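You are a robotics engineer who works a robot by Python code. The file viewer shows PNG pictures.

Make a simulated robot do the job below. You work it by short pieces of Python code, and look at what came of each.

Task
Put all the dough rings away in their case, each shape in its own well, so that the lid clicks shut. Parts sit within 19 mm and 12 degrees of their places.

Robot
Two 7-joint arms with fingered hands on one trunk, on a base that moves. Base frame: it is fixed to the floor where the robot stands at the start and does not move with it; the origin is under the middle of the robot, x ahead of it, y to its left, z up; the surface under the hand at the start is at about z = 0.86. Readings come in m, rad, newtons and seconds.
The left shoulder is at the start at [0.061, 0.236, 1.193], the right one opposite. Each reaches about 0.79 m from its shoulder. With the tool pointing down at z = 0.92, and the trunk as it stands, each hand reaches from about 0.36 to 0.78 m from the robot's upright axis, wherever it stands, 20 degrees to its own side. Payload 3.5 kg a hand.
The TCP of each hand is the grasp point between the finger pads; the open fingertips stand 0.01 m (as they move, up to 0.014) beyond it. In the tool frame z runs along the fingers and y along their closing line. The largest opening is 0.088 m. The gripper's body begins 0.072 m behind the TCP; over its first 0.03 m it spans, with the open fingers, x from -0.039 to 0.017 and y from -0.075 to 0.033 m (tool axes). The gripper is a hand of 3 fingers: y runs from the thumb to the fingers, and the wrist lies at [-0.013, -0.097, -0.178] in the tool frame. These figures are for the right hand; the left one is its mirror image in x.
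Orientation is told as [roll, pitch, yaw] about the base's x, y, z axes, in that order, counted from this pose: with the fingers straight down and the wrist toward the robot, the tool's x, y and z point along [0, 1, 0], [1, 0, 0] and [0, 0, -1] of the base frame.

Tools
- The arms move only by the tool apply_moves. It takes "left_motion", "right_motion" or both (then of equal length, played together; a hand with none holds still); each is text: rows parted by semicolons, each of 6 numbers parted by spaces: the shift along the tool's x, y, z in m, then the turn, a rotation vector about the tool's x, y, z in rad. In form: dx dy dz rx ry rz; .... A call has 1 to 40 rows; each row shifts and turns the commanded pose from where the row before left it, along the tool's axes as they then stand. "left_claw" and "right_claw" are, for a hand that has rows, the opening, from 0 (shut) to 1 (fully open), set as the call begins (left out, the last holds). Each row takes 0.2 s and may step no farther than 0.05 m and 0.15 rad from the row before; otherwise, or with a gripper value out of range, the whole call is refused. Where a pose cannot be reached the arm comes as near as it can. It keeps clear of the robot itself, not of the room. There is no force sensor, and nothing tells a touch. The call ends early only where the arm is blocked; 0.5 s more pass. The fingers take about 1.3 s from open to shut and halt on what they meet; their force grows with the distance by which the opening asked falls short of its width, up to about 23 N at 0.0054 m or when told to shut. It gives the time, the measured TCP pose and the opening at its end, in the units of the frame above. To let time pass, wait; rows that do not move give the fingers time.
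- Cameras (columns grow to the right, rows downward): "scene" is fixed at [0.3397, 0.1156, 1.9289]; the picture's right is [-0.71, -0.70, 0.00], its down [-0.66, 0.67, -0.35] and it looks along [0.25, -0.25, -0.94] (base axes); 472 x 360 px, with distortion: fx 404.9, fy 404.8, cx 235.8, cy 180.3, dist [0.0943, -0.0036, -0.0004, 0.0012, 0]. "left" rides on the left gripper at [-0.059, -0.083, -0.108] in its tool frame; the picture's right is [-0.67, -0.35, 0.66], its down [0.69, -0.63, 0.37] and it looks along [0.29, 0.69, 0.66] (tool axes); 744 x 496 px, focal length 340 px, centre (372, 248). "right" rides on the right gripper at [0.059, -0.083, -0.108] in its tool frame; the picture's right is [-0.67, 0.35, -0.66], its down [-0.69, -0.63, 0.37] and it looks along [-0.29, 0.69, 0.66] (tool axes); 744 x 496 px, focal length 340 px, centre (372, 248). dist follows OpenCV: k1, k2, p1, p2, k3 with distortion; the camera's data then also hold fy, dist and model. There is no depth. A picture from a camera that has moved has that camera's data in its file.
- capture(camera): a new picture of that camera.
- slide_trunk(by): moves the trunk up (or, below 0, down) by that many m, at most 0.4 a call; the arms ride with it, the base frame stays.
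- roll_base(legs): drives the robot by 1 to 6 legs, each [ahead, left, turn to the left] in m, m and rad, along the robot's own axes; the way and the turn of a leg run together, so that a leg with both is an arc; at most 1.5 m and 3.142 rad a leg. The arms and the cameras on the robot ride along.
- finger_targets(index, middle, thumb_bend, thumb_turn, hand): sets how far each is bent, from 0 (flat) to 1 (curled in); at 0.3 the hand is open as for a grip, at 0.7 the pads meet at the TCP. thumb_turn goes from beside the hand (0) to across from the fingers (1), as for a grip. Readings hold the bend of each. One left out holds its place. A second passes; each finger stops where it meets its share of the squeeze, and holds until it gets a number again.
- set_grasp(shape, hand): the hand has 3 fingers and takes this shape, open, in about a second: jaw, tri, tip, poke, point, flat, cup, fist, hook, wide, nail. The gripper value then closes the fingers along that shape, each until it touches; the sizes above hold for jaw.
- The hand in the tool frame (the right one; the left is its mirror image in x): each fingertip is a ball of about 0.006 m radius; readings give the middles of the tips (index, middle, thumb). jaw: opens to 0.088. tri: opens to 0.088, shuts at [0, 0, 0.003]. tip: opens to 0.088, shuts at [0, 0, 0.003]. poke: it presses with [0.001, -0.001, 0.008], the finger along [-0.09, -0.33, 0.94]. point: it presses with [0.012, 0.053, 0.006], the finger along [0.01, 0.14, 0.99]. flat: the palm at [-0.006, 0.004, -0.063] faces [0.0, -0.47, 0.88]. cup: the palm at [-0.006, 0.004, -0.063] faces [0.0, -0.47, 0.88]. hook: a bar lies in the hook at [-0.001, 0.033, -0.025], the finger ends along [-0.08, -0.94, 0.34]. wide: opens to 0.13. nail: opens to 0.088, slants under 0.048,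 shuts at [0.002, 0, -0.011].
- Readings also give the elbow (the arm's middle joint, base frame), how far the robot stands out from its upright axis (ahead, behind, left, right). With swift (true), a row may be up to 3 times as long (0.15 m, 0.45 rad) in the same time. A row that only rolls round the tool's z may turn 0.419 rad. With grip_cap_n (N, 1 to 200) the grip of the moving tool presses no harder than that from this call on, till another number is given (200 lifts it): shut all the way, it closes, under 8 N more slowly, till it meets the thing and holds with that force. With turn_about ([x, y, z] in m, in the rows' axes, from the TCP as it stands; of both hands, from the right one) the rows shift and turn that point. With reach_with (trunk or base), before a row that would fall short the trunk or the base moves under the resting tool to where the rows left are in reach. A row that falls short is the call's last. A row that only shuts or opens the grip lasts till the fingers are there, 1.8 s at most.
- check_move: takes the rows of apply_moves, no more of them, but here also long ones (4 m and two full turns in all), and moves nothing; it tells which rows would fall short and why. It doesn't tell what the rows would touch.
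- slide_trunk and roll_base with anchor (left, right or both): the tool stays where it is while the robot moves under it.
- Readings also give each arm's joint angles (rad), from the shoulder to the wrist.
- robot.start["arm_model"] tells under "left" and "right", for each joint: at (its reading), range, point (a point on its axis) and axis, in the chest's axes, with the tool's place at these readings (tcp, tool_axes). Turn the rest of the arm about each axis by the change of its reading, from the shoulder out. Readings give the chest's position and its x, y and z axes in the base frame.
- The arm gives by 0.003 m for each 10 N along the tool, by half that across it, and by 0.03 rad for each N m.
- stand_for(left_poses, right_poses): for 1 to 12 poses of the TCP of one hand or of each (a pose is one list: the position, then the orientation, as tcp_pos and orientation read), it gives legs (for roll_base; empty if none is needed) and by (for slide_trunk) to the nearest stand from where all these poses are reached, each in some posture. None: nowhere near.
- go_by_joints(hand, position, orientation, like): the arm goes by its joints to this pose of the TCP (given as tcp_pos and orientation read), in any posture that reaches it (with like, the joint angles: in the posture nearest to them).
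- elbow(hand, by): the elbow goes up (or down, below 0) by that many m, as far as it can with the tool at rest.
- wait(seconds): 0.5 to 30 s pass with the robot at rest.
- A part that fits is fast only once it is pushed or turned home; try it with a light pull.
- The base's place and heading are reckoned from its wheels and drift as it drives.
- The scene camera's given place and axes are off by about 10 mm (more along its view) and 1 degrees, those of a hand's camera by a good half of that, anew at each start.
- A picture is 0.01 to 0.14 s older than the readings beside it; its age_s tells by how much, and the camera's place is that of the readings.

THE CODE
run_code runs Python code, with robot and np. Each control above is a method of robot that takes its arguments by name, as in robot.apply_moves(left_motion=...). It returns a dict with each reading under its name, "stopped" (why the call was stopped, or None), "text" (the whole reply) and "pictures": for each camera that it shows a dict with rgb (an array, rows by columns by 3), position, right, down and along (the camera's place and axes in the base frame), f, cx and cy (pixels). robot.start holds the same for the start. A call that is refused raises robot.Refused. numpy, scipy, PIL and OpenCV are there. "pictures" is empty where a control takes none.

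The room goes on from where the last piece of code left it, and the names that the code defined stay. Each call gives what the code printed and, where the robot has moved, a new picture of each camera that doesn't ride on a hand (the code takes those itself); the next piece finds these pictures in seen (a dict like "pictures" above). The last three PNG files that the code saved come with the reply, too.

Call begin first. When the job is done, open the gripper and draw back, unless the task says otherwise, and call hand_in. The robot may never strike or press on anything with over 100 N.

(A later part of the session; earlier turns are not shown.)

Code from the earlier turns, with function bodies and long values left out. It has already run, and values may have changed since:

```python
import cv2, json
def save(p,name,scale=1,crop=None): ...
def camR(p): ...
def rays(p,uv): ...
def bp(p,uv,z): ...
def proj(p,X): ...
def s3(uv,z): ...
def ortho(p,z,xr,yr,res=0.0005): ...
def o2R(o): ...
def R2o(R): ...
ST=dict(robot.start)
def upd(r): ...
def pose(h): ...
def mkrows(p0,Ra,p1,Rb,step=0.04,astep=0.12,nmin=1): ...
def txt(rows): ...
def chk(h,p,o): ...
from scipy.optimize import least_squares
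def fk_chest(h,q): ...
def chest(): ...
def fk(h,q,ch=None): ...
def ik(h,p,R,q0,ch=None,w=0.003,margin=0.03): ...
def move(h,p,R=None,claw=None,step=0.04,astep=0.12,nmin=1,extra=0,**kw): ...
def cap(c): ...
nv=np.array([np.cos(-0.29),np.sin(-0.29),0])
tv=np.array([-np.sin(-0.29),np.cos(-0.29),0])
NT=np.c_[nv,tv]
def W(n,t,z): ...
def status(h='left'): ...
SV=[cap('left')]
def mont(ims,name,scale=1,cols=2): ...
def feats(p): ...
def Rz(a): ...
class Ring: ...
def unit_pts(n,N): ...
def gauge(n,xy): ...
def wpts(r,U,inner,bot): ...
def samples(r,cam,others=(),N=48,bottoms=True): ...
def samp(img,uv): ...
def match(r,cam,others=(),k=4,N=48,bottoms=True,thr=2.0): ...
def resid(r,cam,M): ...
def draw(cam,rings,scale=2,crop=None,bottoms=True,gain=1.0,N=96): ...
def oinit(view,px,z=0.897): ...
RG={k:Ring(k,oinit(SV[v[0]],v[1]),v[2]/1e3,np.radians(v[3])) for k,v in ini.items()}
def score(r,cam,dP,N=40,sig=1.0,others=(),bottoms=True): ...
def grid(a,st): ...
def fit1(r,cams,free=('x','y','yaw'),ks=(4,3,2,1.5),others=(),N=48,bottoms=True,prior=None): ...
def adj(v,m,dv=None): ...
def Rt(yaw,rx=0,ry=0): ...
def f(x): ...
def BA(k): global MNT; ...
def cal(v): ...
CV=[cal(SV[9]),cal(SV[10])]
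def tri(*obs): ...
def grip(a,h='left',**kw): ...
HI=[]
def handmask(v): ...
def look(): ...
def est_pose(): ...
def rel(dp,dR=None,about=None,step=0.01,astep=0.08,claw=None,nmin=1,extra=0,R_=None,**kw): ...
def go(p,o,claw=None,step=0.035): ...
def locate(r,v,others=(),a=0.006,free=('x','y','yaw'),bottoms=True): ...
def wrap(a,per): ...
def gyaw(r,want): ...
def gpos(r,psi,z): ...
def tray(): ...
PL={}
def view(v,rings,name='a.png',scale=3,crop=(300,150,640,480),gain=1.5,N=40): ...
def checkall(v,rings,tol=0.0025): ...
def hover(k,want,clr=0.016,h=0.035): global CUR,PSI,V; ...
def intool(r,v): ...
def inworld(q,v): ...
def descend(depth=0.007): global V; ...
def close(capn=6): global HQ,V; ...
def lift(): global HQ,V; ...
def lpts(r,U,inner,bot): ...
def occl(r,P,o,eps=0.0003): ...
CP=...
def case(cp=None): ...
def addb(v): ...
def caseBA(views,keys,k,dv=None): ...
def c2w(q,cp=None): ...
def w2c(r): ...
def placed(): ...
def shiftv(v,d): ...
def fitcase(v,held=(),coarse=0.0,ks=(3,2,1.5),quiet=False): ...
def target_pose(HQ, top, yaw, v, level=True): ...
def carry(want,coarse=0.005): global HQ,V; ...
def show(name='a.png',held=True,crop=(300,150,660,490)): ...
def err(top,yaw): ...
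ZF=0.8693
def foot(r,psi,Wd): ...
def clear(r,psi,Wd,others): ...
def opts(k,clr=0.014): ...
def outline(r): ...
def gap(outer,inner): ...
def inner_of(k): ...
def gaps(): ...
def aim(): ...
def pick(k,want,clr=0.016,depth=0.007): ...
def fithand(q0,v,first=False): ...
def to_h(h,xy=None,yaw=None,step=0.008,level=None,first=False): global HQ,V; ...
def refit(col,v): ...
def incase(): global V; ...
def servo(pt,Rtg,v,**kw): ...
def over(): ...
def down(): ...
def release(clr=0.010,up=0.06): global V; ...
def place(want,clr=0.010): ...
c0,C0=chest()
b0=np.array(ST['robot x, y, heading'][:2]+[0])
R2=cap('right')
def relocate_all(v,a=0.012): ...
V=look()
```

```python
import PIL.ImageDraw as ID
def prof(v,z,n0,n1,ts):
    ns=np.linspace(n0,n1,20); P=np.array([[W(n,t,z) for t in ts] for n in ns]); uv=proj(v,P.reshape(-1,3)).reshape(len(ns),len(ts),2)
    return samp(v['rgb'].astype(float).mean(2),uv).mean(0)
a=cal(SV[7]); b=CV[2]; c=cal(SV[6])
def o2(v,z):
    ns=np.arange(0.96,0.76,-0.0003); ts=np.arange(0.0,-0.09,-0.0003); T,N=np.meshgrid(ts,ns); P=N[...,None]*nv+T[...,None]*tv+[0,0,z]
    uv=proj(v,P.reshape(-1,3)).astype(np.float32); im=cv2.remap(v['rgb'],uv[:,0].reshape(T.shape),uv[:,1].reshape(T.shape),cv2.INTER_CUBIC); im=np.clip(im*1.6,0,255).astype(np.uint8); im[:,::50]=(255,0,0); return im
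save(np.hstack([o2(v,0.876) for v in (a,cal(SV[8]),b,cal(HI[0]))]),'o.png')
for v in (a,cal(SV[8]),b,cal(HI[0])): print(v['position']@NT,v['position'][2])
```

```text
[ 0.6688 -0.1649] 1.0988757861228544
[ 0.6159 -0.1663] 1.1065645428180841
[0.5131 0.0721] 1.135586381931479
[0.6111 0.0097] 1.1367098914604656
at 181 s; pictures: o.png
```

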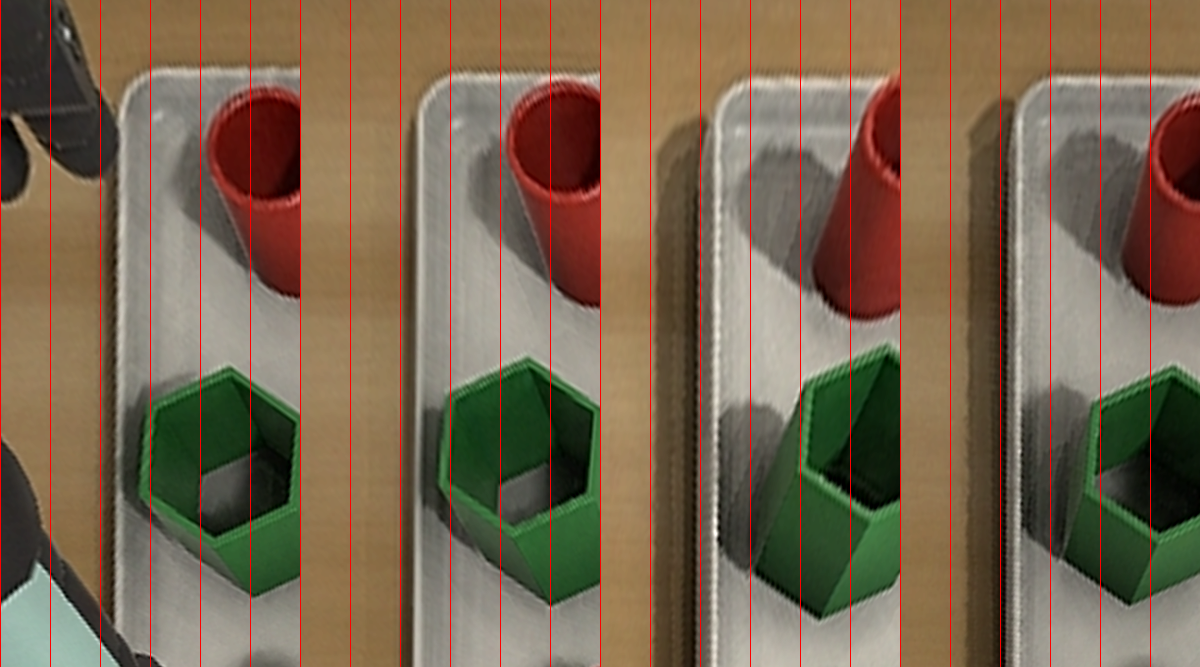

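```python
def to_h(h,xy=None,yaw=None,step=0.008,level=None,first=False):
    global V,HQ
    if level is None: level=h>0.028
    w=case()[CUR[0]]; d=np.zeros(2) if xy is None else np.array(xy); dy=yaw or 0
    r=inworld(HQ,V); b=(r.c-r.H*r.R[:,2]*(not level))[:2]; tg=w.c[:2]+d; e=b-tg; ne=np.linalg.norm(e)
    keep=e/(ne+1e-9)*min(0.35*ne,0.0006)      # damp the correction a little
    top=tg+keep+(r.c[:2]-b)
    p,R=target_pose(HQ,[top[0],top[1],ZF+0.027+h],w.yaw+dy,V,level); servo(p,R,V,step=step)
    V=look(); old=HQ; HQ=fithand(HQ,V); V=fitcase(V,[inworld(HQ,V)],quiet=True); w=case()[CUR[0]]
    e,ey=err(w.c,w.yaw); slip=(HQ.c-old.c)*1e3; print('  h=%.0f: off'%(h*1e3),e.round(1),'yaw %.1f'%ey,'slip',slip.round(1),HQ.info,end=''); return e,ey,slip
pick('y6',-0.43,depth=0.0065); view(V,[inworld(HQ,V)]+tray(),'a.png'); place(-0.1)
```

```text
moved by [ 0.3895 -0.2035  0.    ] y6 c=[ 0.7817 -0.5676  0.893 ] yaw=-25.1 D=24.0 H=27.0 w=2.50 tilt=[0. 0.] rms 0.15 n 90 []
tcp [ 0.7827 -0.5677  0.9287] nt [ 0.9124 -0.3202] o [-0.005 -0.007 -0.441] w 0.04 elb [ 0.5462 -0.1868] 1.0613 q [1.477, 0.506, -0.642, 0.81, 1.208, -1.393, 0.716] out [0.806, 0.263, 0.355, 0.605]
clearance (np.float64(0.01828211670530905), 'y4')
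offset before descent [ 0.2787 -0.5748] 0.14825038332017904 87
in tool [-0.0451 -0.0359 -3.4244] 0.1665111412147365 59
width 0.0169 [ -5.4  12.4   4.4   9.3  13.9   4.6   0.2 -19.3   2.7]
held c [ 0.1 -2.5 -3.2] tilt [ 0.2 -0.5] yaw -25.1 rms 0.10 n 54
held c [ 0.2 -2.1 -2.9] tilt [ 0.1 -1.4] yaw -23.9 rms 0.07 n 57
width 0.0168
case shift [ 0.4 -0.4  0.2] dz 0.5 rms 0.24 n 454
tcp [ 0.6127 -0.0013  0.9449] nt [0.5875 0.174 ] o [-0.007 -0.001 -0.113] w 0.0161 elb [0.2268 0.0739] 1.0448 q [-0.11, 1.351, 0.641, 1.477, 1.805, -1.459, 0.344] out [0.467, 0.264, 0.687, 0.603]
  h=34: off [ 0.1  1.5 33.3] yaw 1.4 slip [-0.2  0.2  0. ] held c [ 0.2 -2.3 -2.9] tilt [ 0.1 -0.9] yaw -4.0 rms 0.07 n 68  gaps 9.0 25.4
  h=30: off [-0.4 -0.  30.1] yaw 0.5 slip [-0. -0. -0.] held c [ 0.2 -2.3 -3. ] tilt [0. 0.] yaw -4.8 rms 0.05 n 71  gaps 9.0 26.7
  h=23: off [ 0.   0.1 22.7] yaw 0.1 slip [-0. -0. -0.] held c [ 0.2 -2.3 -3. ] tilt [ 0.1 -0.1] yaw -5.4 rms 0.06 n 71  gaps 9.0 27.0
  h=5: off [0.6 0.3 5.2] yaw 0.2 slip [0. 0. 0.] held c [ 0.2 -2.2 -3. ] tilt [ 0.2 -0.1] yaw -5.3 rms 0.08 n 71  gaps 9.0 26.6
  h=0: off [ 0.4 -0.2  0.3] yaw -0.4 slip [0.1 0.1 0.1] held c [ 0.2 -2.2 -2.9] tilt [0.3 0. ] yaw -5.7 rms 0.07 n 71  gaps 9.0 26.7
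width 0.0358 cy -0.0021855944338633644
PLACED y6 top z 0.8971 tilt [ 0.1 -0.1] 165
state  y6(0.5,-0.3,-1.6°|0.12,163)
at 205 s; pictures: scene, a.png, b.png
```

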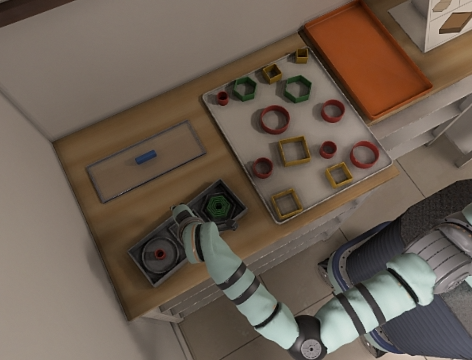

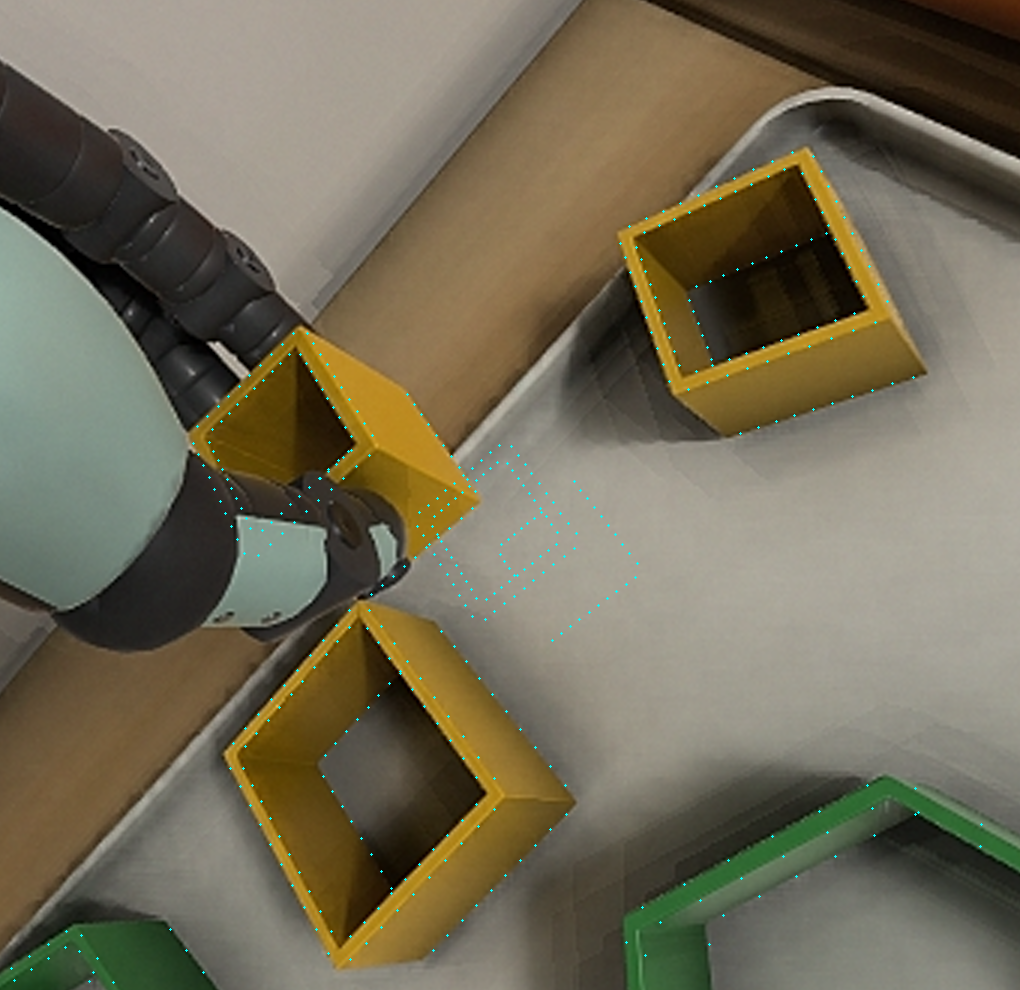

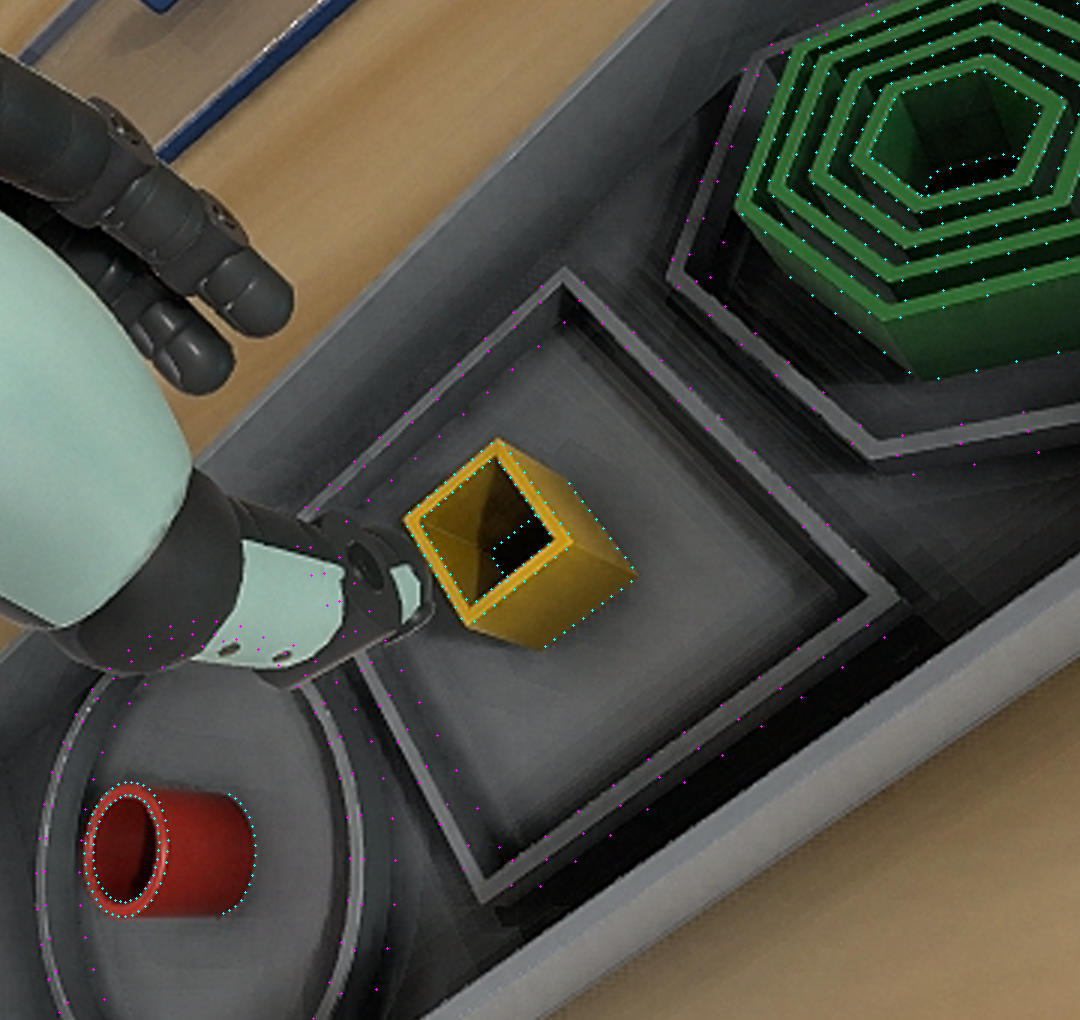

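```python
pick('y5',-0.81,depth=0.0065); place(-0.1)
```

```text
Traceback (most recent call last):
  File "code38", line 1, in <module>
    pick('y5',-0.81,depth=0.0065); place(-0.1)
    ~~~~^^^^^^^^^^^^^^^^^^^^^^^^^
  File "code30", line 33, in pick
    hover(k,want,clr); print('clearance',clear(RG[k],PSI,RG[k].D+clr,tray())); descend(depth); close(); lift()
    ~~~~~^^^^^^^^^^^^
  File "code23", line 17, in hover
    go(gpos(r,PSI,0.96),[0,0,PSI],claw=min(1,(r.D+clr)/0.0875))
    ~~^^^^^^^^^^^^^^^^^^^^^^^^^^^^^^^^^^^^^^^^^^^^^^^^^^^^^^^^^
  File "code21", line 32, in go
    if r['stopped'] or np.linalg.norm(e)>0.006: raise Exception('go failed %s %s'%(e,r['text'][-400:]))
                                                ^^^^^^^^^^^^^^^^^^^^^^^^^^^^^^^^^^^^^^^^^^^^^^^^^^^^^^^
Exception: go failed [ 0.0045 -0.0023 -0.0038] 84, 2.257, 2.695, -2.707, 1.768]
right_elbow: [0.0027, -1.0423, 1.0479]
left joints allow a turn about the tool's z of: [0.0, -0.873]
trunk travel left (down, up): [-0.182, 0.273]
robot x, y, heading: [0.0245, -0.4921, -0.294]
stands out: [0.812, 0.263, 0.3, 0.605]
chest position: [0.0517, -0.5009, 1.103]
chest axes: [[0.9372, -0.2865, -0.1986], [0.2925, 0.9563, 0.0008], [0.1897, -0.0588, 0.9801]]
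at 210 s; pictures: scene
```

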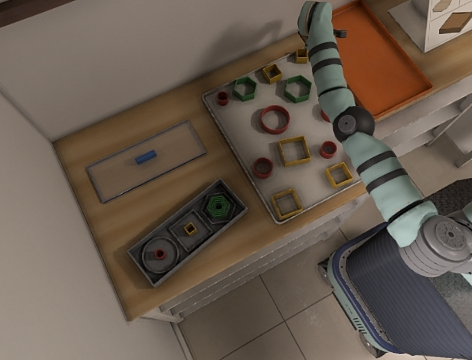

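```python
status(); pick('y5',-0.81,depth=0.0065); place(-0.1)
```

```text
tcp [ 0.7663 -0.6293  0.9562] nt [ 0.9143 -0.3839] o [ 0.007  0.002 -0.809] w 0.0494 elb [ 0.5557 -0.2593] 1.1053 q [1.679, 0.337, -0.592, 0.41, 1.396, -1.309, 0.15] out [0.812, 0.263, 0.3, 0.605]
moved by [0.3693 0.6848 0.    ] y5 c=[ 0.7631 -0.6258  0.893 ] yaw=-46.7 D=34.0 H=27.0 w=2.50 tilt=[0. 0.] rms 0.16 n 85 []
tcp [ 0.7607 -0.6296  0.9289] nt [ 0.909  -0.3858] o [-0.001 -0.002 -0.807] w 0.0494 elb [ 0.5546 -0.2354] 1.0771 q [1.574, 0.368, -0.6, 0.572, 1.367, -1.304, 0.227] out [0.805, 0.263, 0.307, 0.605]
clearance (np.float64(0.029702064763631388), 'g1')
offset before descent [ 0.1723 -0.8206] 0.16538783907218466 87
in tool [ 0.3849  0.2622 -3.7607] 0.18159427948274295 58
width 0.0278 [ -4.7  19.    4.1   9.3  20.5   2.2  -0.1 -22.8   3.3]
held c [ 0.4 -1.8 -4.1] tilt [ 0.  -0.1] yaw -46.2 rms 0.11 n 79
held c [ 0.6 -1.3 -4.2] tilt [2.1 1.7] yaw -45.8 rms 0.14 n 71
width 0.0289
case shift [ 0.2 -0.2 -0.4] dz 0.4 rms 0.26 n 456
tcp [ 0.6118 -0.0031  0.9441] nt [0.5871 0.172 ] o [-0.001  0.001 -0.11 ] w 0.0282 elb [0.2295 0.0748] 1.0469 q [-0.12, 1.356, 0.644, 1.487, 1.799, -1.454, 0.351] out [0.472, 0.263, 0.685, 0.603]
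  h=34: off [-0.5 -0.9 34.7] yaw -0.4 slip [0.1 0.1 0.2] held c [ 1.  -1.5 -4.4] tilt [-0.2 -0.2] yaw -5.7 rms 0.12 n 105  gaps 1.3 21.1
  h=30: off [-0.2 -0.4 29.8] yaw -0.5 slip [-0.  0. -0.] held c [ 1.  -1.5 -4.4] tilt [0.2 0.2] yaw -5.9 rms 0.13 n 105  gaps 1.6 21.6
  h=23: off [-1.7 -1.  24.8] yaw 0.5 slip [-0.5 -1.1 -1.6] held c [ 0.5 -2.6 -6. ] tilt [-0.2  0.6] yaw -4.9 rms 0.28 n 90  gaps -0.0 20.4
PROBLEM
NOT PLACED
at 226 s; pictures: scene, b.png
```

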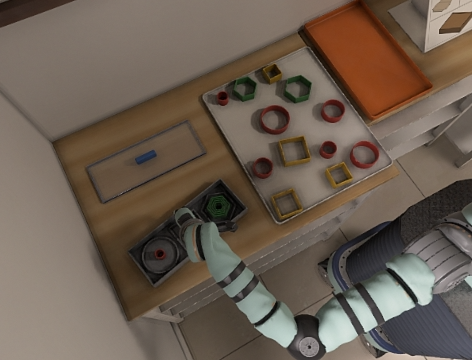

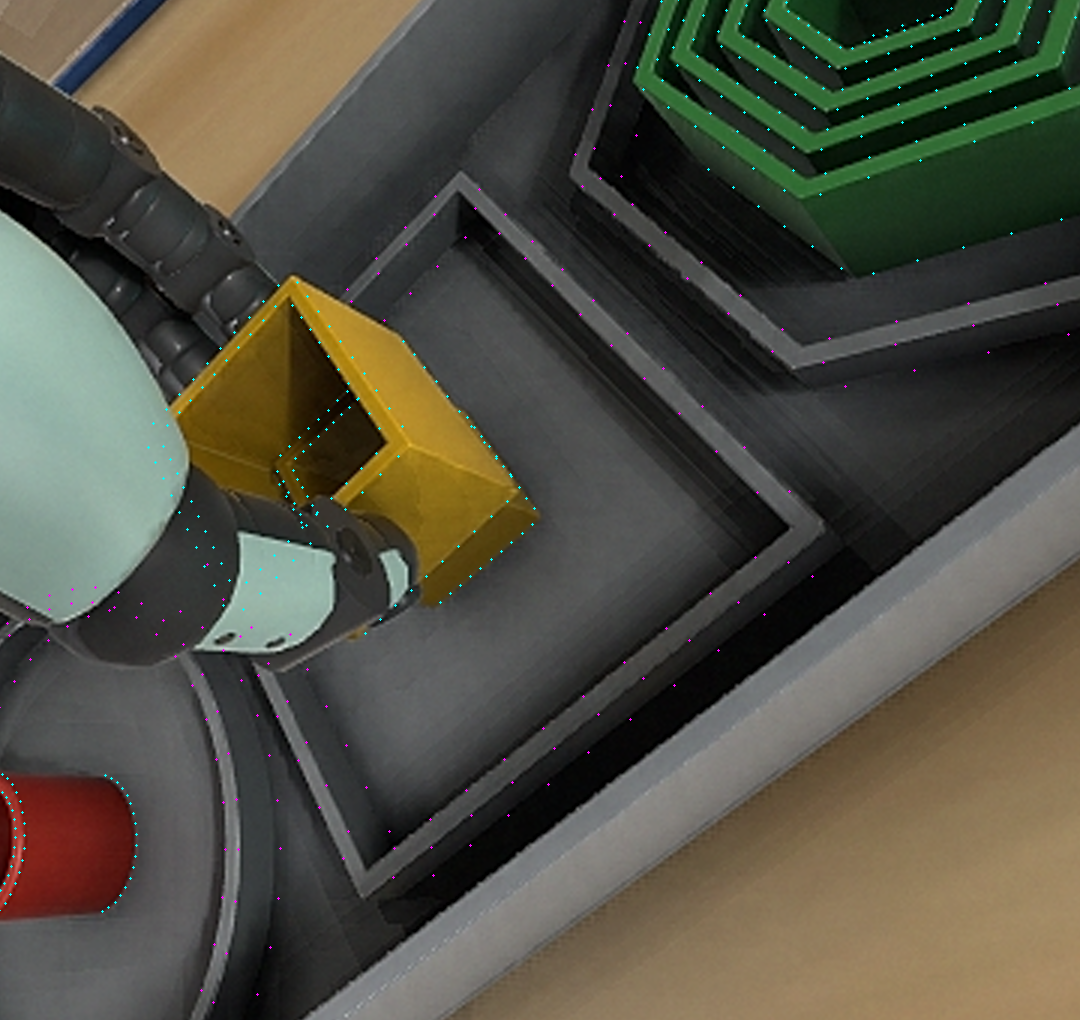

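```python
def fithand(q0,v,first=False):
    r=inworld(q0,v); low=(r.c[2]<ZF+0.027+0.028) and not first
    r=fit1(r,[v],('x','y','z','tx','ty','yaw'),ks=(6,4,3,2,1.5) if first else (2.5,2,1.5),N=96,others=placed()+[case()['b']],bottoms=not low,prior={'z':0.5,'tx':0.05,'ty':0.05} if first else {'z':0.8,'tx':0.5,'ty':0.5,'yaw':0.2})
    q=intool(r,v); q.info='held c %s tilt %s yaw %.1f rms %.2f n %d'%((q.c*1e3).round(1),np.degrees(r.R[:2,2]).round(1),np.degrees(r.yaw),r.rms,r.n_)
    if first: print(q.info)
    if r.n_<15: raise Exception('ring not seen in hand')
    return q
q=HQ.copy(); q.c=np.array([1,-1.5,-4.4])/1e3; HQ=fithand(q,V); print(HQ.info,gaps(),err(case()['y'].c,case()['y'].yaw))
view(V,[inworld(HQ,V)],'a.png',6,(340,220,500,370),1.7,60)
```

```text
held c [ 1.  -1.5 -4.5] tilt [0.2 0.5] yaw -5.9 rms 0.18 n 54 (np.float64(1.058301647117706), np.float64(21.280584688600808)) (array([-0.7788, -0.6091, 23.2741]), np.float64(-0.5359665105695464))
at 226 s; pictures: a.png
```

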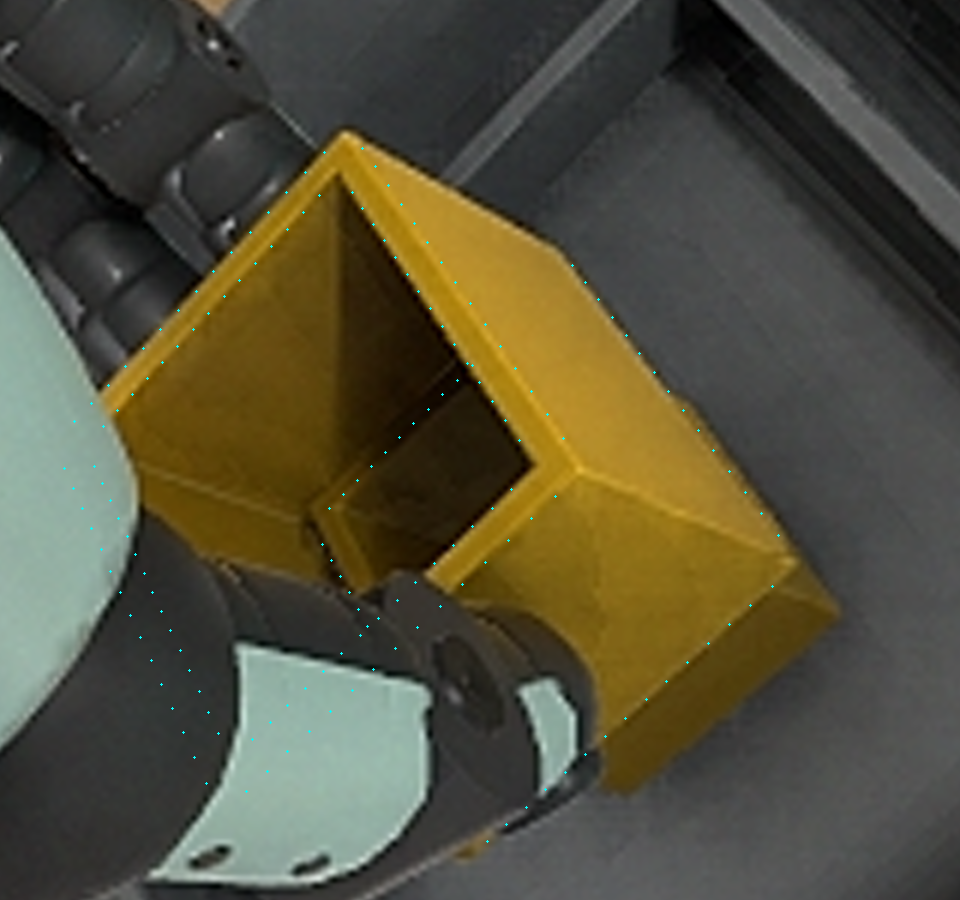

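```python
if down():
    release(); show('a.png',held=False)
    pick('y4',-0.27,depth=0.0065); place(-0.1)
```

```text
h=23: off [-0.6  0.4 22.5] yaw -0.4 slip [-0.  -0.1 -0.1] held c [ 1.  -1.6 -4.5] tilt [0.5 0.4] yaw -5.8 rms 0.16 n 55  gaps 1.1 21.4
  h=5: off [3.3 0.4 5.3] yaw -1.3 slip [ 0.1  1.1 -0. ] held c [ 1.1 -0.5 -4.5] tilt [-2.5 -0.4] yaw -6.7 rms 0.21 n 55  gaps -0.3 18.5
  h=0: off [-1.1 -1.5  0.1] yaw -0.0 slip [ 0.1 -0.4  0.2] held c [ 1.2 -0.9 -4.4] tilt [-1.   0.1] yaw -5.3 rms 0.14 n 56  gaps 0.7 20.6
width 0.0456 cy -0.0009138796650886043
PLACED y5 top z 0.8973 tilt [-0.  -0.2] 150
state  y5(-1.8,-0.8,0.4°|0.17,150) y6(0.2,-0.3,-1.3°|0.23,150)
moved by [ 0.264  -0.3789  0.    ] y4 c=[ 0.7855 -0.5163  0.893 ] yaw=-16.2 D=44.0 H=27.0 w=2.50 tilt=[0. 0.] rms 0.11 n 90 []
tcp [ 0.7859 -0.5193  0.9278] nt [ 0.9016 -0.2729] o [ 0.     0.    -0.287] w 0.062 elb [ 0.5391 -0.151 ] 1.0489 q [1.408, 0.609, -0.648, 0.953, 1.192, -1.484, 0.918] out [0.799, 0.263, 0.39, 0.605]
clearance (np.float64(0.014088703271457108), 'g1')
offset before descent [-0.9046  0.829 ] 0.16332169878927497 76
in tool [-0.0957  1.4195 -1.9204] 0.20492213828002848 62
width 0.0395 [ -4.6  23.2   3.2   8.8  22.7   2.9   0.7 -30.    2.5]
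held c [-1.1 -3.6 -3.2] tilt [0.3 0.5] yaw -13.6 rms 0.10 n 102
held c [-1.  -3.4 -3.1] tilt [0.4 0.5] yaw -13.9 rms 0.07 n 107
width 0.0387
case shift [ 0.2 -0.2 -1.1] dz 0.2 rms 0.24 n 438
tcp [ 0.6151 -0.0012  0.9439] nt [0.5898 0.1747] o [ 0.002  0.003 -0.131] w 0.0384 elb [0.231  0.0739] 1.0501 q [-0.136, 1.384, 0.639, 1.468, 1.834, -1.431, 0.316] out [0.476, 0.263, 0.689, 0.603]
  h=34: off [-0.   1.8 34.8] yaw -0.0 slip [-0.   0.  -0.2] held c [-1.2 -3.7 -3.9] tilt [ 0.2 -0.2] yaw -5.4 rms 0.12 n 120  gaps -0.4 15.3
  h=30: off [ 0.3  0.3 29.6] yaw 0.1 slip [0.1 0.3 0.4] held c [-1.1 -3.5 -3.5] tilt [-0.2  0.2] yaw -5.4 rms 0.10 n 115  gaps 0.4 16.9
  h=30: off [-0.8 -1.1 29.8] yaw 0.1 slip [0.  0.  0.1] held c [-1.1 -3.4 -3.4] tilt [-0.2  0.2] yaw -5.3 rms 0.07 n 119  gaps 1.3 16.0
  h=30: off [-0.9 -0.8 29.6] yaw 0.2 slip [-0.  -0.8  0.2] held c [-1.1 -4.3 -3.2] tilt [-0.7  0.2] yaw -5.2 rms 0.16 n 125  gaps 1.5 16.2
  h=23: off [-0.5  0.1 22.7] yaw -0.1 slip [-0.  0. -0.] held c [-1.1 -4.3 -3.3] tilt [-0.7  0.2] yaw -5.5 rms 0.09 n 68  gaps 1.2 16.6
  h=5: off [ 0.1 -0.2  5.4] yaw -0.2 slip [0.1 0.4 0.2] held c [-1.  -3.9 -3. ] tilt [-1.  -0.3] yaw -5.6 rms 0.21 n 68  gaps 0.4 16.9
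  h=0: off [-0.9 -0.3  0. ] yaw 0.3 slip [0.2 0.3 0.4] held c [-0.8 -3.6 -2.7] tilt [-0.7  0.6] yaw -5.1 rms 0.21 n 68  gaps 1.6 16.2
width 0.0593 cy -0.003561414714350955
PLACED y4 top z 0.8971 tilt [ 0.  -0.1] 136
state  y4(-1.5,0.2,0.4°|0.30,137) y5(-1.7,-0.7,0.4°|0.37,129) y6(0.2,-0.3,-1.1°|0.25,161)
at 258 s; pictures: scene, a.png, b.png
```

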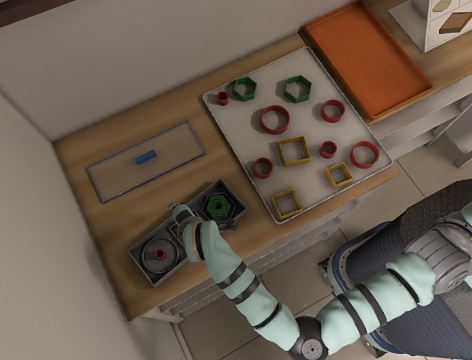

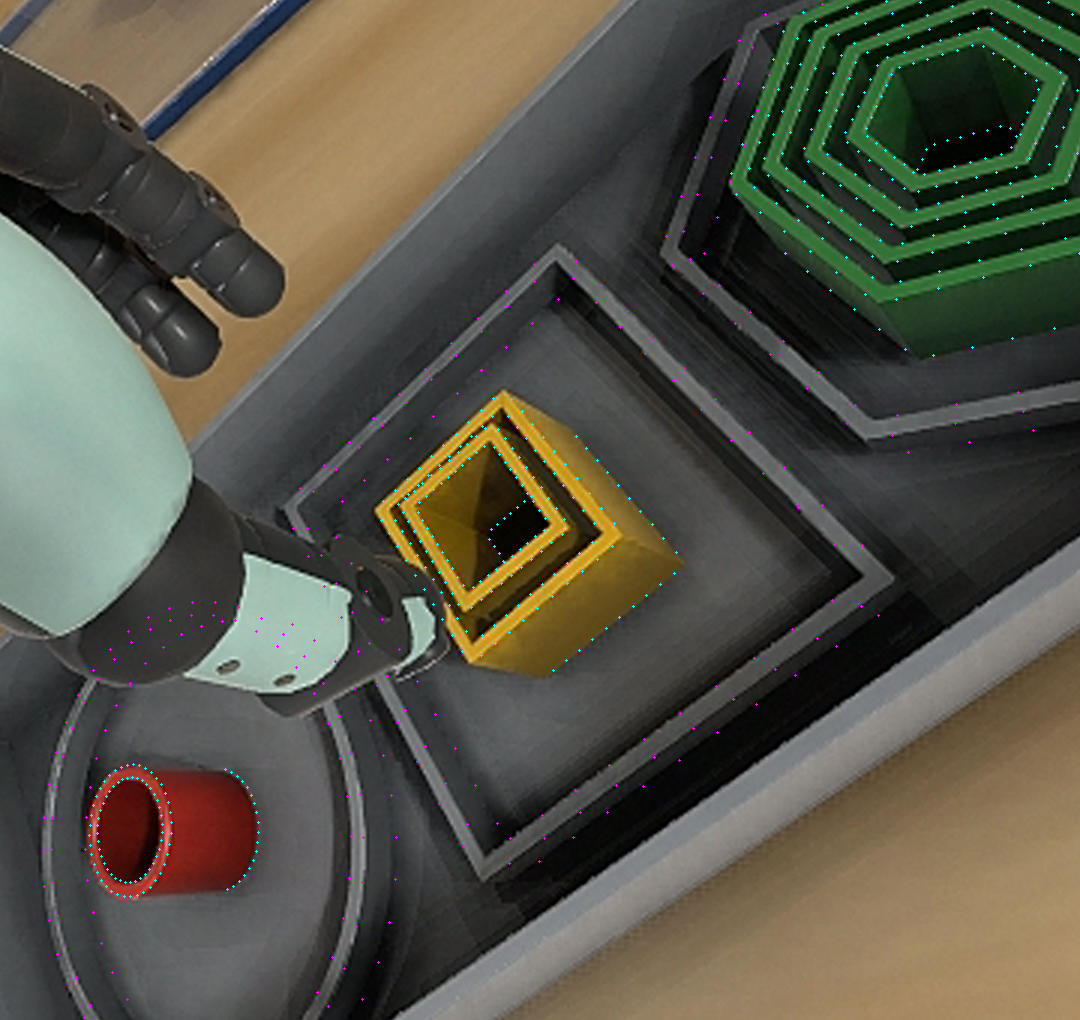

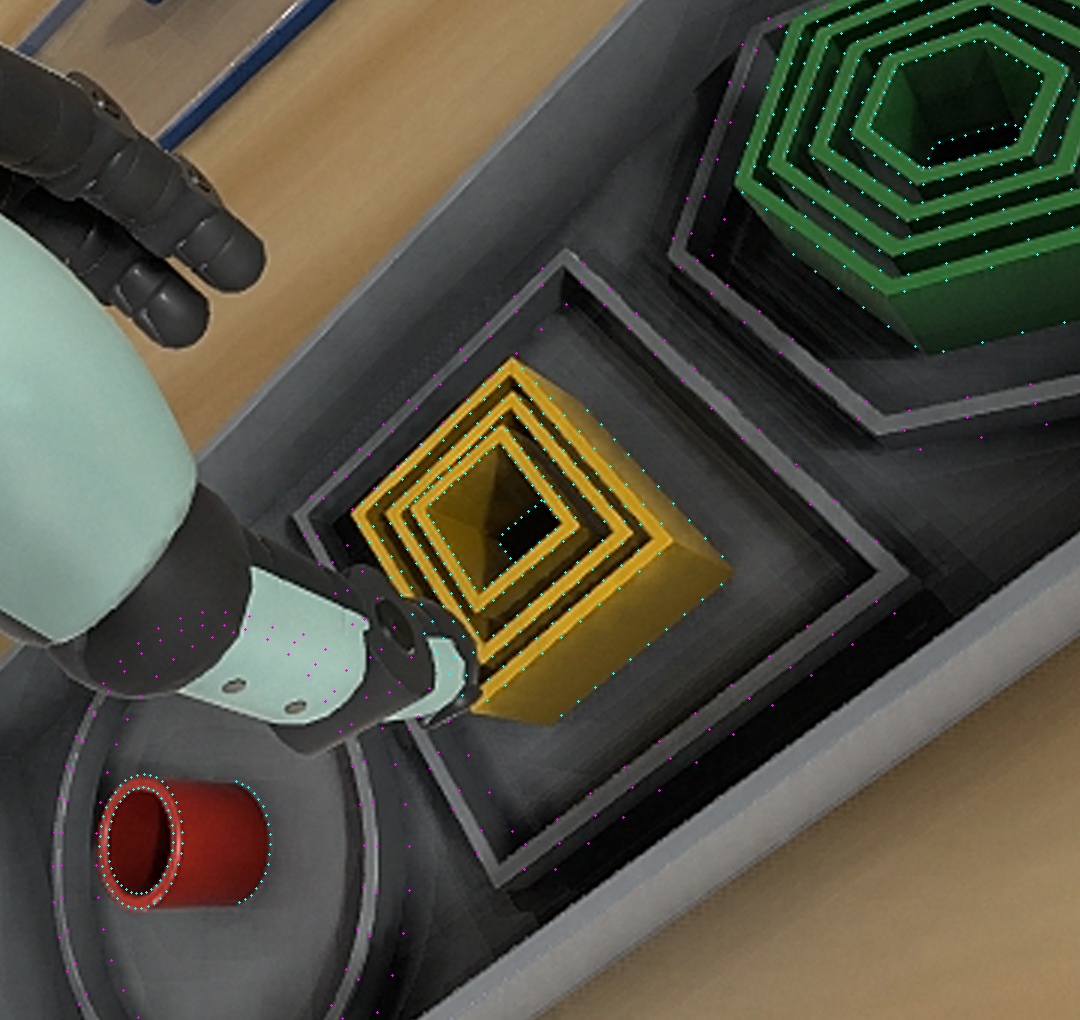

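```python
for k in ('r6','r5','r4','r3','g2','g1'): opts(k)
pick('r6',0.1,depth=0.0065); place(0.2)
```

```text
r6: -1.40:2(X)  -1.13:10(X)  -0.87:18(X)  -0.61:26  -0.35:34  -0.09:34  0.17:25  0.44:17  0.70:9  
r5: -1.40:23  -1.13:18  -0.87:12  -0.61:8  -0.35:8  -0.09:10  0.17:14  0.44:14(X)  0.70:11(X)  
r4: -1.40:19  -1.13:27  -0.87:37  -0.61:39  -0.35:38  -0.09:33  0.17:24  0.44:17  0.70:12  
r3: -1.40:55  -1.13:50  -0.87:50  -0.61:43  -0.35:33  -0.09:25  0.17:25  0.44:24  0.70:35  
g2: -1.55:11(X)  -0.51:43  0.54:17  
g1: -1.54:24  -0.49:46  0.56:41  
moved by [ 1.0663 -0.2756  0.    ] r6 c=[ 0.8341 -0.3485  0.893 ] yaw=-0.3 D=34.0 H=27.0 w=2.50 tilt=[0. 0.] rms 0.13 n 96 []
tcp [ 0.8327 -0.3517  0.9272] nt [ 0.8985 -0.0989] o [ 0.003 -0.001  0.099] w 0.0498 elb [ 0.5193 -0.0981] 1.0583 q [1.337, 0.796, -0.572, 0.853, 1.124, -1.482, 1.021] out [0.787, 0.263, 0.444, 0.604]
clearance (np.float64(0.027614194330595164), 'g2')
offset before descent [ 1.1706 -1.0869] 0.20479620401821608 94
in tool [ 0.4918 -1.2995 -4.9987] 0.3359511270566859 64
width 0.0279 [ -4.6  18.6   3.3   9.2  19.5   2.6   0.3 -22.4   2.4]
held c [ 0.4  0.1 -4.1] tilt [ 1.5 -0.9] yaw -0.3 rms 0.11 n 85
held c [ 0.4 -0.1 -3.9] tilt [ 1.2 -1.2] yaw -0.3 rms 0.14 n 78
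width 0.0274
case shift [-0.4  0.9  0.2] dz -0.2 rms 0.21 n 312
tcp [0.6201 0.0967 0.946 ] nt [0.5666 0.27  ] o [ 0.005 -0.001  0.2  ] w 0.0276 elb [0.2377 0.0756] 1.081 q [-0.127, 1.471, 0.559, 1.168, 1.759, -1.306, 0.363] out [0.443, 0.263, 0.777, 0.603]
  h=34: off [ 0.4 -1.6 34. ] yaw 0.0 slip [-0.1 -0.2 -0.3] held c [ 0.2 -0.8 -4.4] tilt [0.  0.3] yaw 5.5 rms 0.18 n 78  gaps 0.8 25.3
  h=30: off [-0.5  0.9 29.1] yaw 0.0 slip [ 0.5 -0.2  0.2] held c [ 0.7 -1.  -4.2] tilt [-1.  -0.4] yaw 5.5 rms 0.15 n 79  gaps 1.3 25.9
  h=30: off [-0.6 -0.5 30.4] yaw 0.0 slip [-0.7 -0.1 -0.1] held c [ 0.  -1.1 -4.3] tilt [ 0.1 -0.2] yaw 5.5 rms 0.12 n 76  gaps 2.2 26.2
  h=23: off [-0.3 -0.4 22.5] yaw 0.0 slip [-0.  -0.1 -0. ] held c [ 0.  -1.2 -4.3] tilt [ 0.5 -0.2] yaw 5.5 rms 0.22 n 37  gaps 2.0 26.5
  h=5: off [-1.8  1.2  4.3] yaw 0.0 slip [0.3 0.1 0.1] held c [ 0.3 -1.1 -4.2] tilt [ 2.9 -0.3] yaw 5.5 rms 0.20 n 46  gaps 0.7 24.7
  h=0: off [-0.8 -2.1  1. ] yaw 0.0 slip [-0.3 -0.3 -0.1] held c [ 0.1 -1.4 -4.2] tilt [2.2 0.5] yaw 5.4 rms 0.22 n 45  gaps 0.8 24.7
width 0.048 cy -0.0014072949229575226
PLACED r6 top z 0.8966 tilt [-0.3 -0.4] 139
state  r6(1.2,-1.1,0.0°|0.25,142) r7(-0.8,-0.3,0.0°|0.25,132)
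at 284 s; pictures: scene, b.png
```

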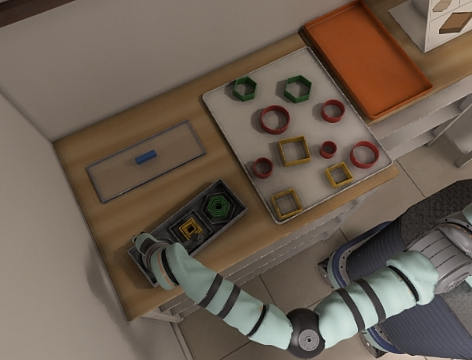

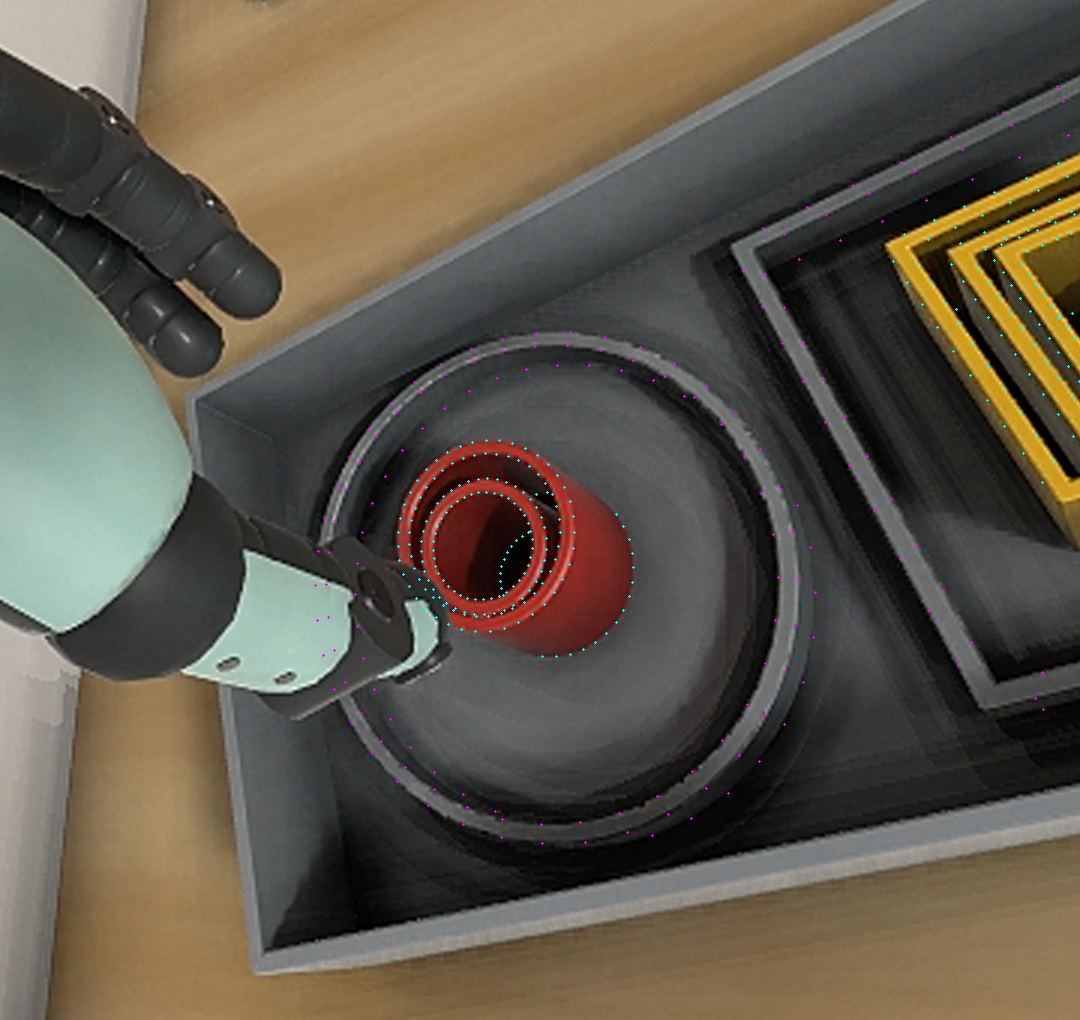

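```python
def fithand(q0,v,first=False):
    r=inworld(q0,v); low=(r.c[2]<ZF+0.027+0.028) and not first
    pr={'z':0.5,'tx':0.05,'ty':0.05} if first else {'z':1.2,'tx':2.5,'ty':2.5,'yaw':0.3} if low else {'z':0.8,'tx':0.5,'ty':0.5,'yaw':0.2}
    r=fit1(r,[v],('x','y','z','tx','ty','yaw'),ks=(6,4,3,2,1.5) if first else (2.5,2,1.5),N=96,others=placed()+[case()['b']],bottoms=not low,prior=pr)
    q=intool(r,v); q.info='held c %s tilt %s yaw %.1f rms %.2f n %d'%((q.c*1e3).round(1),np.degrees(r.R[:2,2]).round(1),np.degrees(r.yaw),r.rms,r.n_)
    if first: print(q.info)
    if r.n_<15: raise Exception('ring not seen in hand')
    return q
for k,ps in (('g2',(-0.61,0.43)),('g1',(-0.61,0.43)),('y2',(-0.093,)),('y1',(-0.093,)),('r2',(-0.8,-0.2,0.3,0.7)),('r1',(-0.9,-0.6,0.4,0.7))):
    r=RG[k].copy(); w=case()[k[0]]; r.c=w.c.copy(); r.R=w.R
    print(k,[(a,round(clear(r,a,r.D+0.010,[case()['b']])[0]*1e3,1)) for a in ps])
pick('g2',-0.51,depth=0.0065); place(-0.6)
```

```text
g2 [(-0.61, np.float64(2.5)), (0.43, np.float64(3.3))]
g1 [(-0.61, np.float64(-1.9)), (0.43, np.float64(-1.0))]
y2 [(-0.093, np.float64(-0.5))]
y1 [(-0.093, np.float64(-5.5))]
r2 [(-0.8, np.float64(2.6)), (-0.2, np.float64(-5.4)), (0.3, np.float64(-3.3)), (0.7, np.float64(6.3))]
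r1 [(-0.9, np.float64(2.2)), (-0.6, np.float64(-6.4)), (0.4, np.float64(-6.0)), (0.7, np.float64(2.8))]
moved by [0.0729 0.2458 0.    ] g2 c=[ 0.8074 -0.4188  0.893 ] yaw=31.0 D=64.0 H=27.0 w=2.50 tilt=[0. 0.] rms 0.15 n 80 []
tcp [ 0.8061 -0.4191  0.9272] nt [ 0.8923 -0.1711] o [ 0.003  0.    -0.508] w 0.0784 elb [ 0.5151 -0.1007] 1.0497 q [1.319, 0.775, -0.522, 0.913, 1.405, -1.405, 0.41] out [0.795, 0.263, 0.441, 0.604]
clearance (np.float64(0.042117568667536326), 'r1')
offset before descent [ 0.7832 -0.6646] 0.14130073978674398 75
in tool [ 0.9879 -0.0776 -4.8055] 0.2298131059330282 49
width 0.0572 [ -4.8  34.2   2.9   8.4  34.8   2.9  -0.6 -36.8   1.9]
held c [ 0.9 -0.8 -5. ] tilt [0.7 0.3] yaw 30.5 rms 0.23 n 94
held c [ 0.8 -1.2 -4.4] tilt [0.5 1.2] yaw 30.9 rms 0.21 n 99
width 0.0593
case shift [-0.9  0.1 -0.3] dz -0.5 rms 0.21 n 287
tcp [ 0.602  -0.1019  0.9463] nt [0.606  0.0745] o [-0.004  0.006 -0.615] w 0.0593 elb [0.2429 0.0731] 1.0465 q [-0.047, 1.393, 0.545, 1.613, 2.084, -1.51, 0.056] out [0.503, 0.263, 0.643, 0.604]
  h=34: off [ 0.2  0.5 35. ] yaw -0.1 slip [-0.  -0.  -0.1] held c [ 0.9 -1.4 -4.7] tilt [0.  0.1] yaw 24.5 rms 0.18 n 102  gaps 1.7 6.6
  h=30: off [-0.1  0.1 30.2] yaw -0.1 slip [0.  0.1 0.1] held c [ 0.9 -1.3 -4.6] tilt [-0.   0.2] yaw 24.5 rms 0.17 n 99  gaps 2.1 7.0
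  h=23: off [ 3.2 -0.3 22.3] yaw 0.0 slip [-0. -0. -0.] held c [ 0.9 -1.3 -4.6] tilt [-0.1  0.2] yaw 24.5 rms 0.23 n 55  gaps -0.8 4.3
  h=5: off [-0.5  0.4  5.8] yaw -0.1 slip [0.1 0.1 0. ] held c [ 0.9 -1.3 -4.6] tilt [-0.   0.2] yaw 24.5 rms 0.31 n 63  gaps 2.3 6.5
  h=0: off [-2.3 -0.2  0.2] yaw -0.3 slip [0.1 0.3 0. ] held c [ 1.  -1.  -4.6] tilt [0.  0.2] yaw 24.3 rms 0.34 n 69  gaps 0.6 4.9
width 0.0743 cy -0.001013167046636312
PLACED g2 top z 0.8970 tilt [0.2 0. ] 121
state  g2(-2.4,0.0,-0.2°|0.22,121) g3(-0.5,0.2,-0.1°|0.29,111) g4(0.2,0.2,-1.2°|0.30,126) g5(-0.3,0.1,-1.3°|0.28,145) g6(-0.6,-0.2,-5.1°|0.26,146)
at 307 s; pictures: scene, b.png
```

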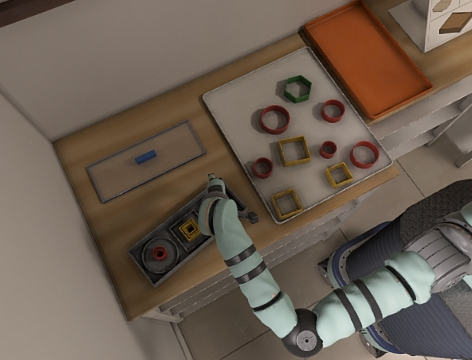

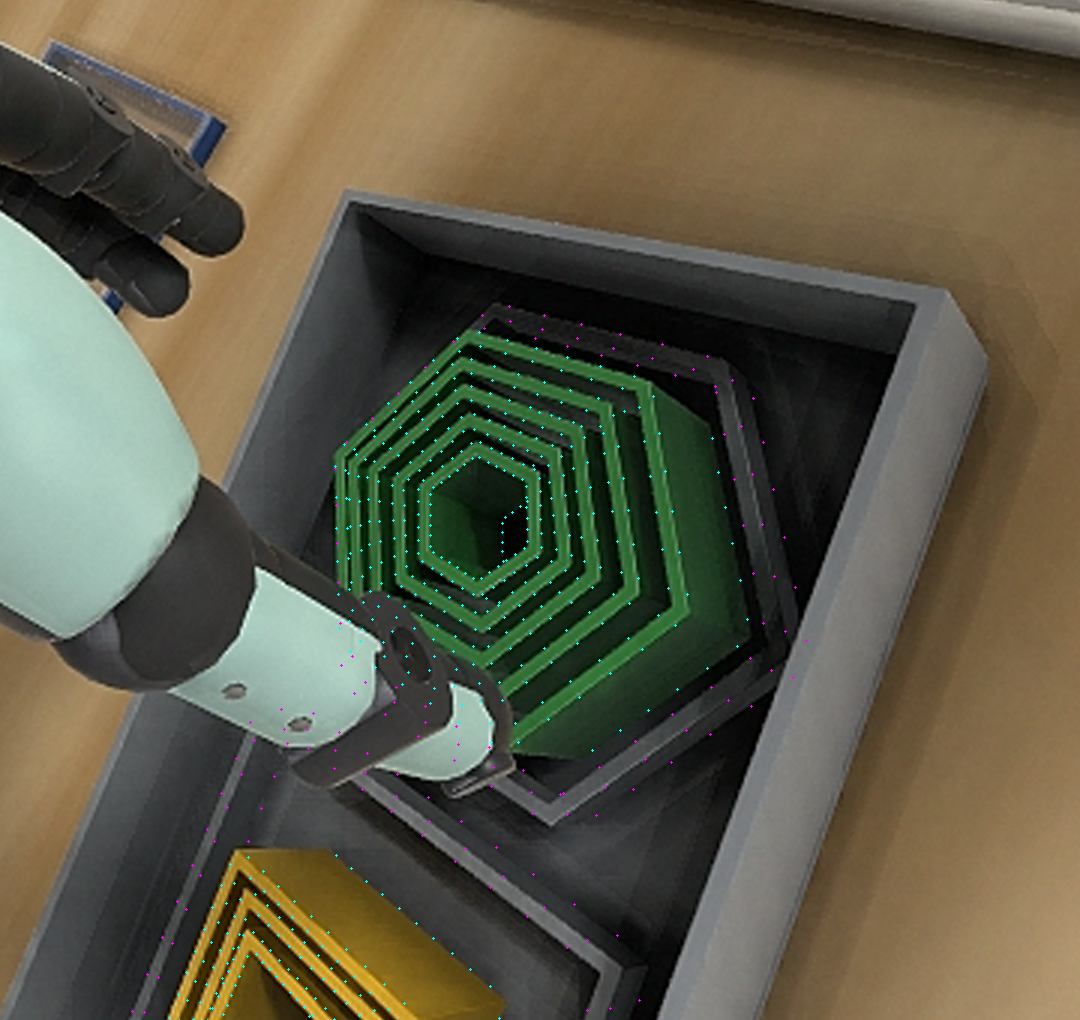

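```python
pick('g1',-0.49,depth=0.0055)
go(W(0.74,-0.26,1.0),[0,0,-0.4]); status()
r=upd(robot.roll_base(legs=[[-0.095,0,0],[0,0.20,0]])); print(np.array(ST['robot x, y, heading'][:2]+[0])@NT,ST['robot x, y, heading']); status()
go(W(0.64,-0.12,1.0),[0,0,-0.5])
V=look(); HQ=fithand(HQ,V,True)
_tray=tray
def tray(): return [r for k,r in RG.items() if k not in PL and k!=HELD]
HELD='g1'; relocate_all(V); view(V,tray()+[inworld(HQ,V)],scale=2,crop=(250,0,744,496))
```

```text
moved by [ 1.4533 -0.7206  0.    ] g1 c=[ 0.6939 -0.53    0.893 ] yaw=31.8 D=74.0 H=27.0 w=2.50 tilt=[0. 0.] rms 0.19 n 81 []
tcp [ 0.6949 -0.5301  0.9278] nt [ 0.8175 -0.3093] o [-0.001 -0.009 -0.486] w 0.0872 elb [ 0.5151 -0.0922] 1.025 q [1.276, 0.805, -0.709, 1.515, 1.361, -1.606, 1.1] out [0.719, 0.263, 0.453, 0.606]
clearance (np.float64(0.0469112549812525), 'r3')
offset before descent [ 0.173  -0.5345] 0.1998072663369339 70
in tool [ 1.1973  0.2114 -2.3099] 0.24457755726372268 60
width 0.0746 [ -5.   43.5   3.9   9.9  38.5   3.3   0.9 -46.5   2.1]
held c [ 1.6 -3.4 -2.2] tilt [ 0. -0.] yaw 31.8 rms 0.19 n 117
held c [ 1.6 -1.5 -1.9] tilt [-0.2 -1.6] yaw 31.8 rms 0.22 n 116
width 0.0741
tcp [ 0.6346 -0.4579  0.997 ] nt [ 0.739  -0.2573] o [ 0.001 -0.001 -0.4  ] w 0.0741 elb [ 0.4748 -0.0248] 1.0709 q [1.257, 1.086, -0.623, 1.869, 1.634, -1.84, 1.388] out [0.641, 0.263, 0.517, 0.605]
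[ 0.0647 -0.2632] [-0.0133, -0.2707, -0.299]
tcp [ 0.6032 -0.2392  0.9976] nt [ 0.6464 -0.0567] o [ 0.    -0.003 -0.406] w 0.0733 elb [0.3832 0.1763] 1.0691 q [1.257, 1.086, -0.625, 1.869, 1.635, -1.841, 1.388] out [0.64, 0.259, 0.518, 0.604]
held c [ 1.7 -0.4 -2.1] tilt [0.5 1.4] yaw 32.2 rms 0.25 n 111
drift [ 0.7185  2.2773 -2.9878] res 0.33550399147042054 ['r1', 'r3', 'r4', 'y1']
at 322 s; pictures: scene, a.png
```

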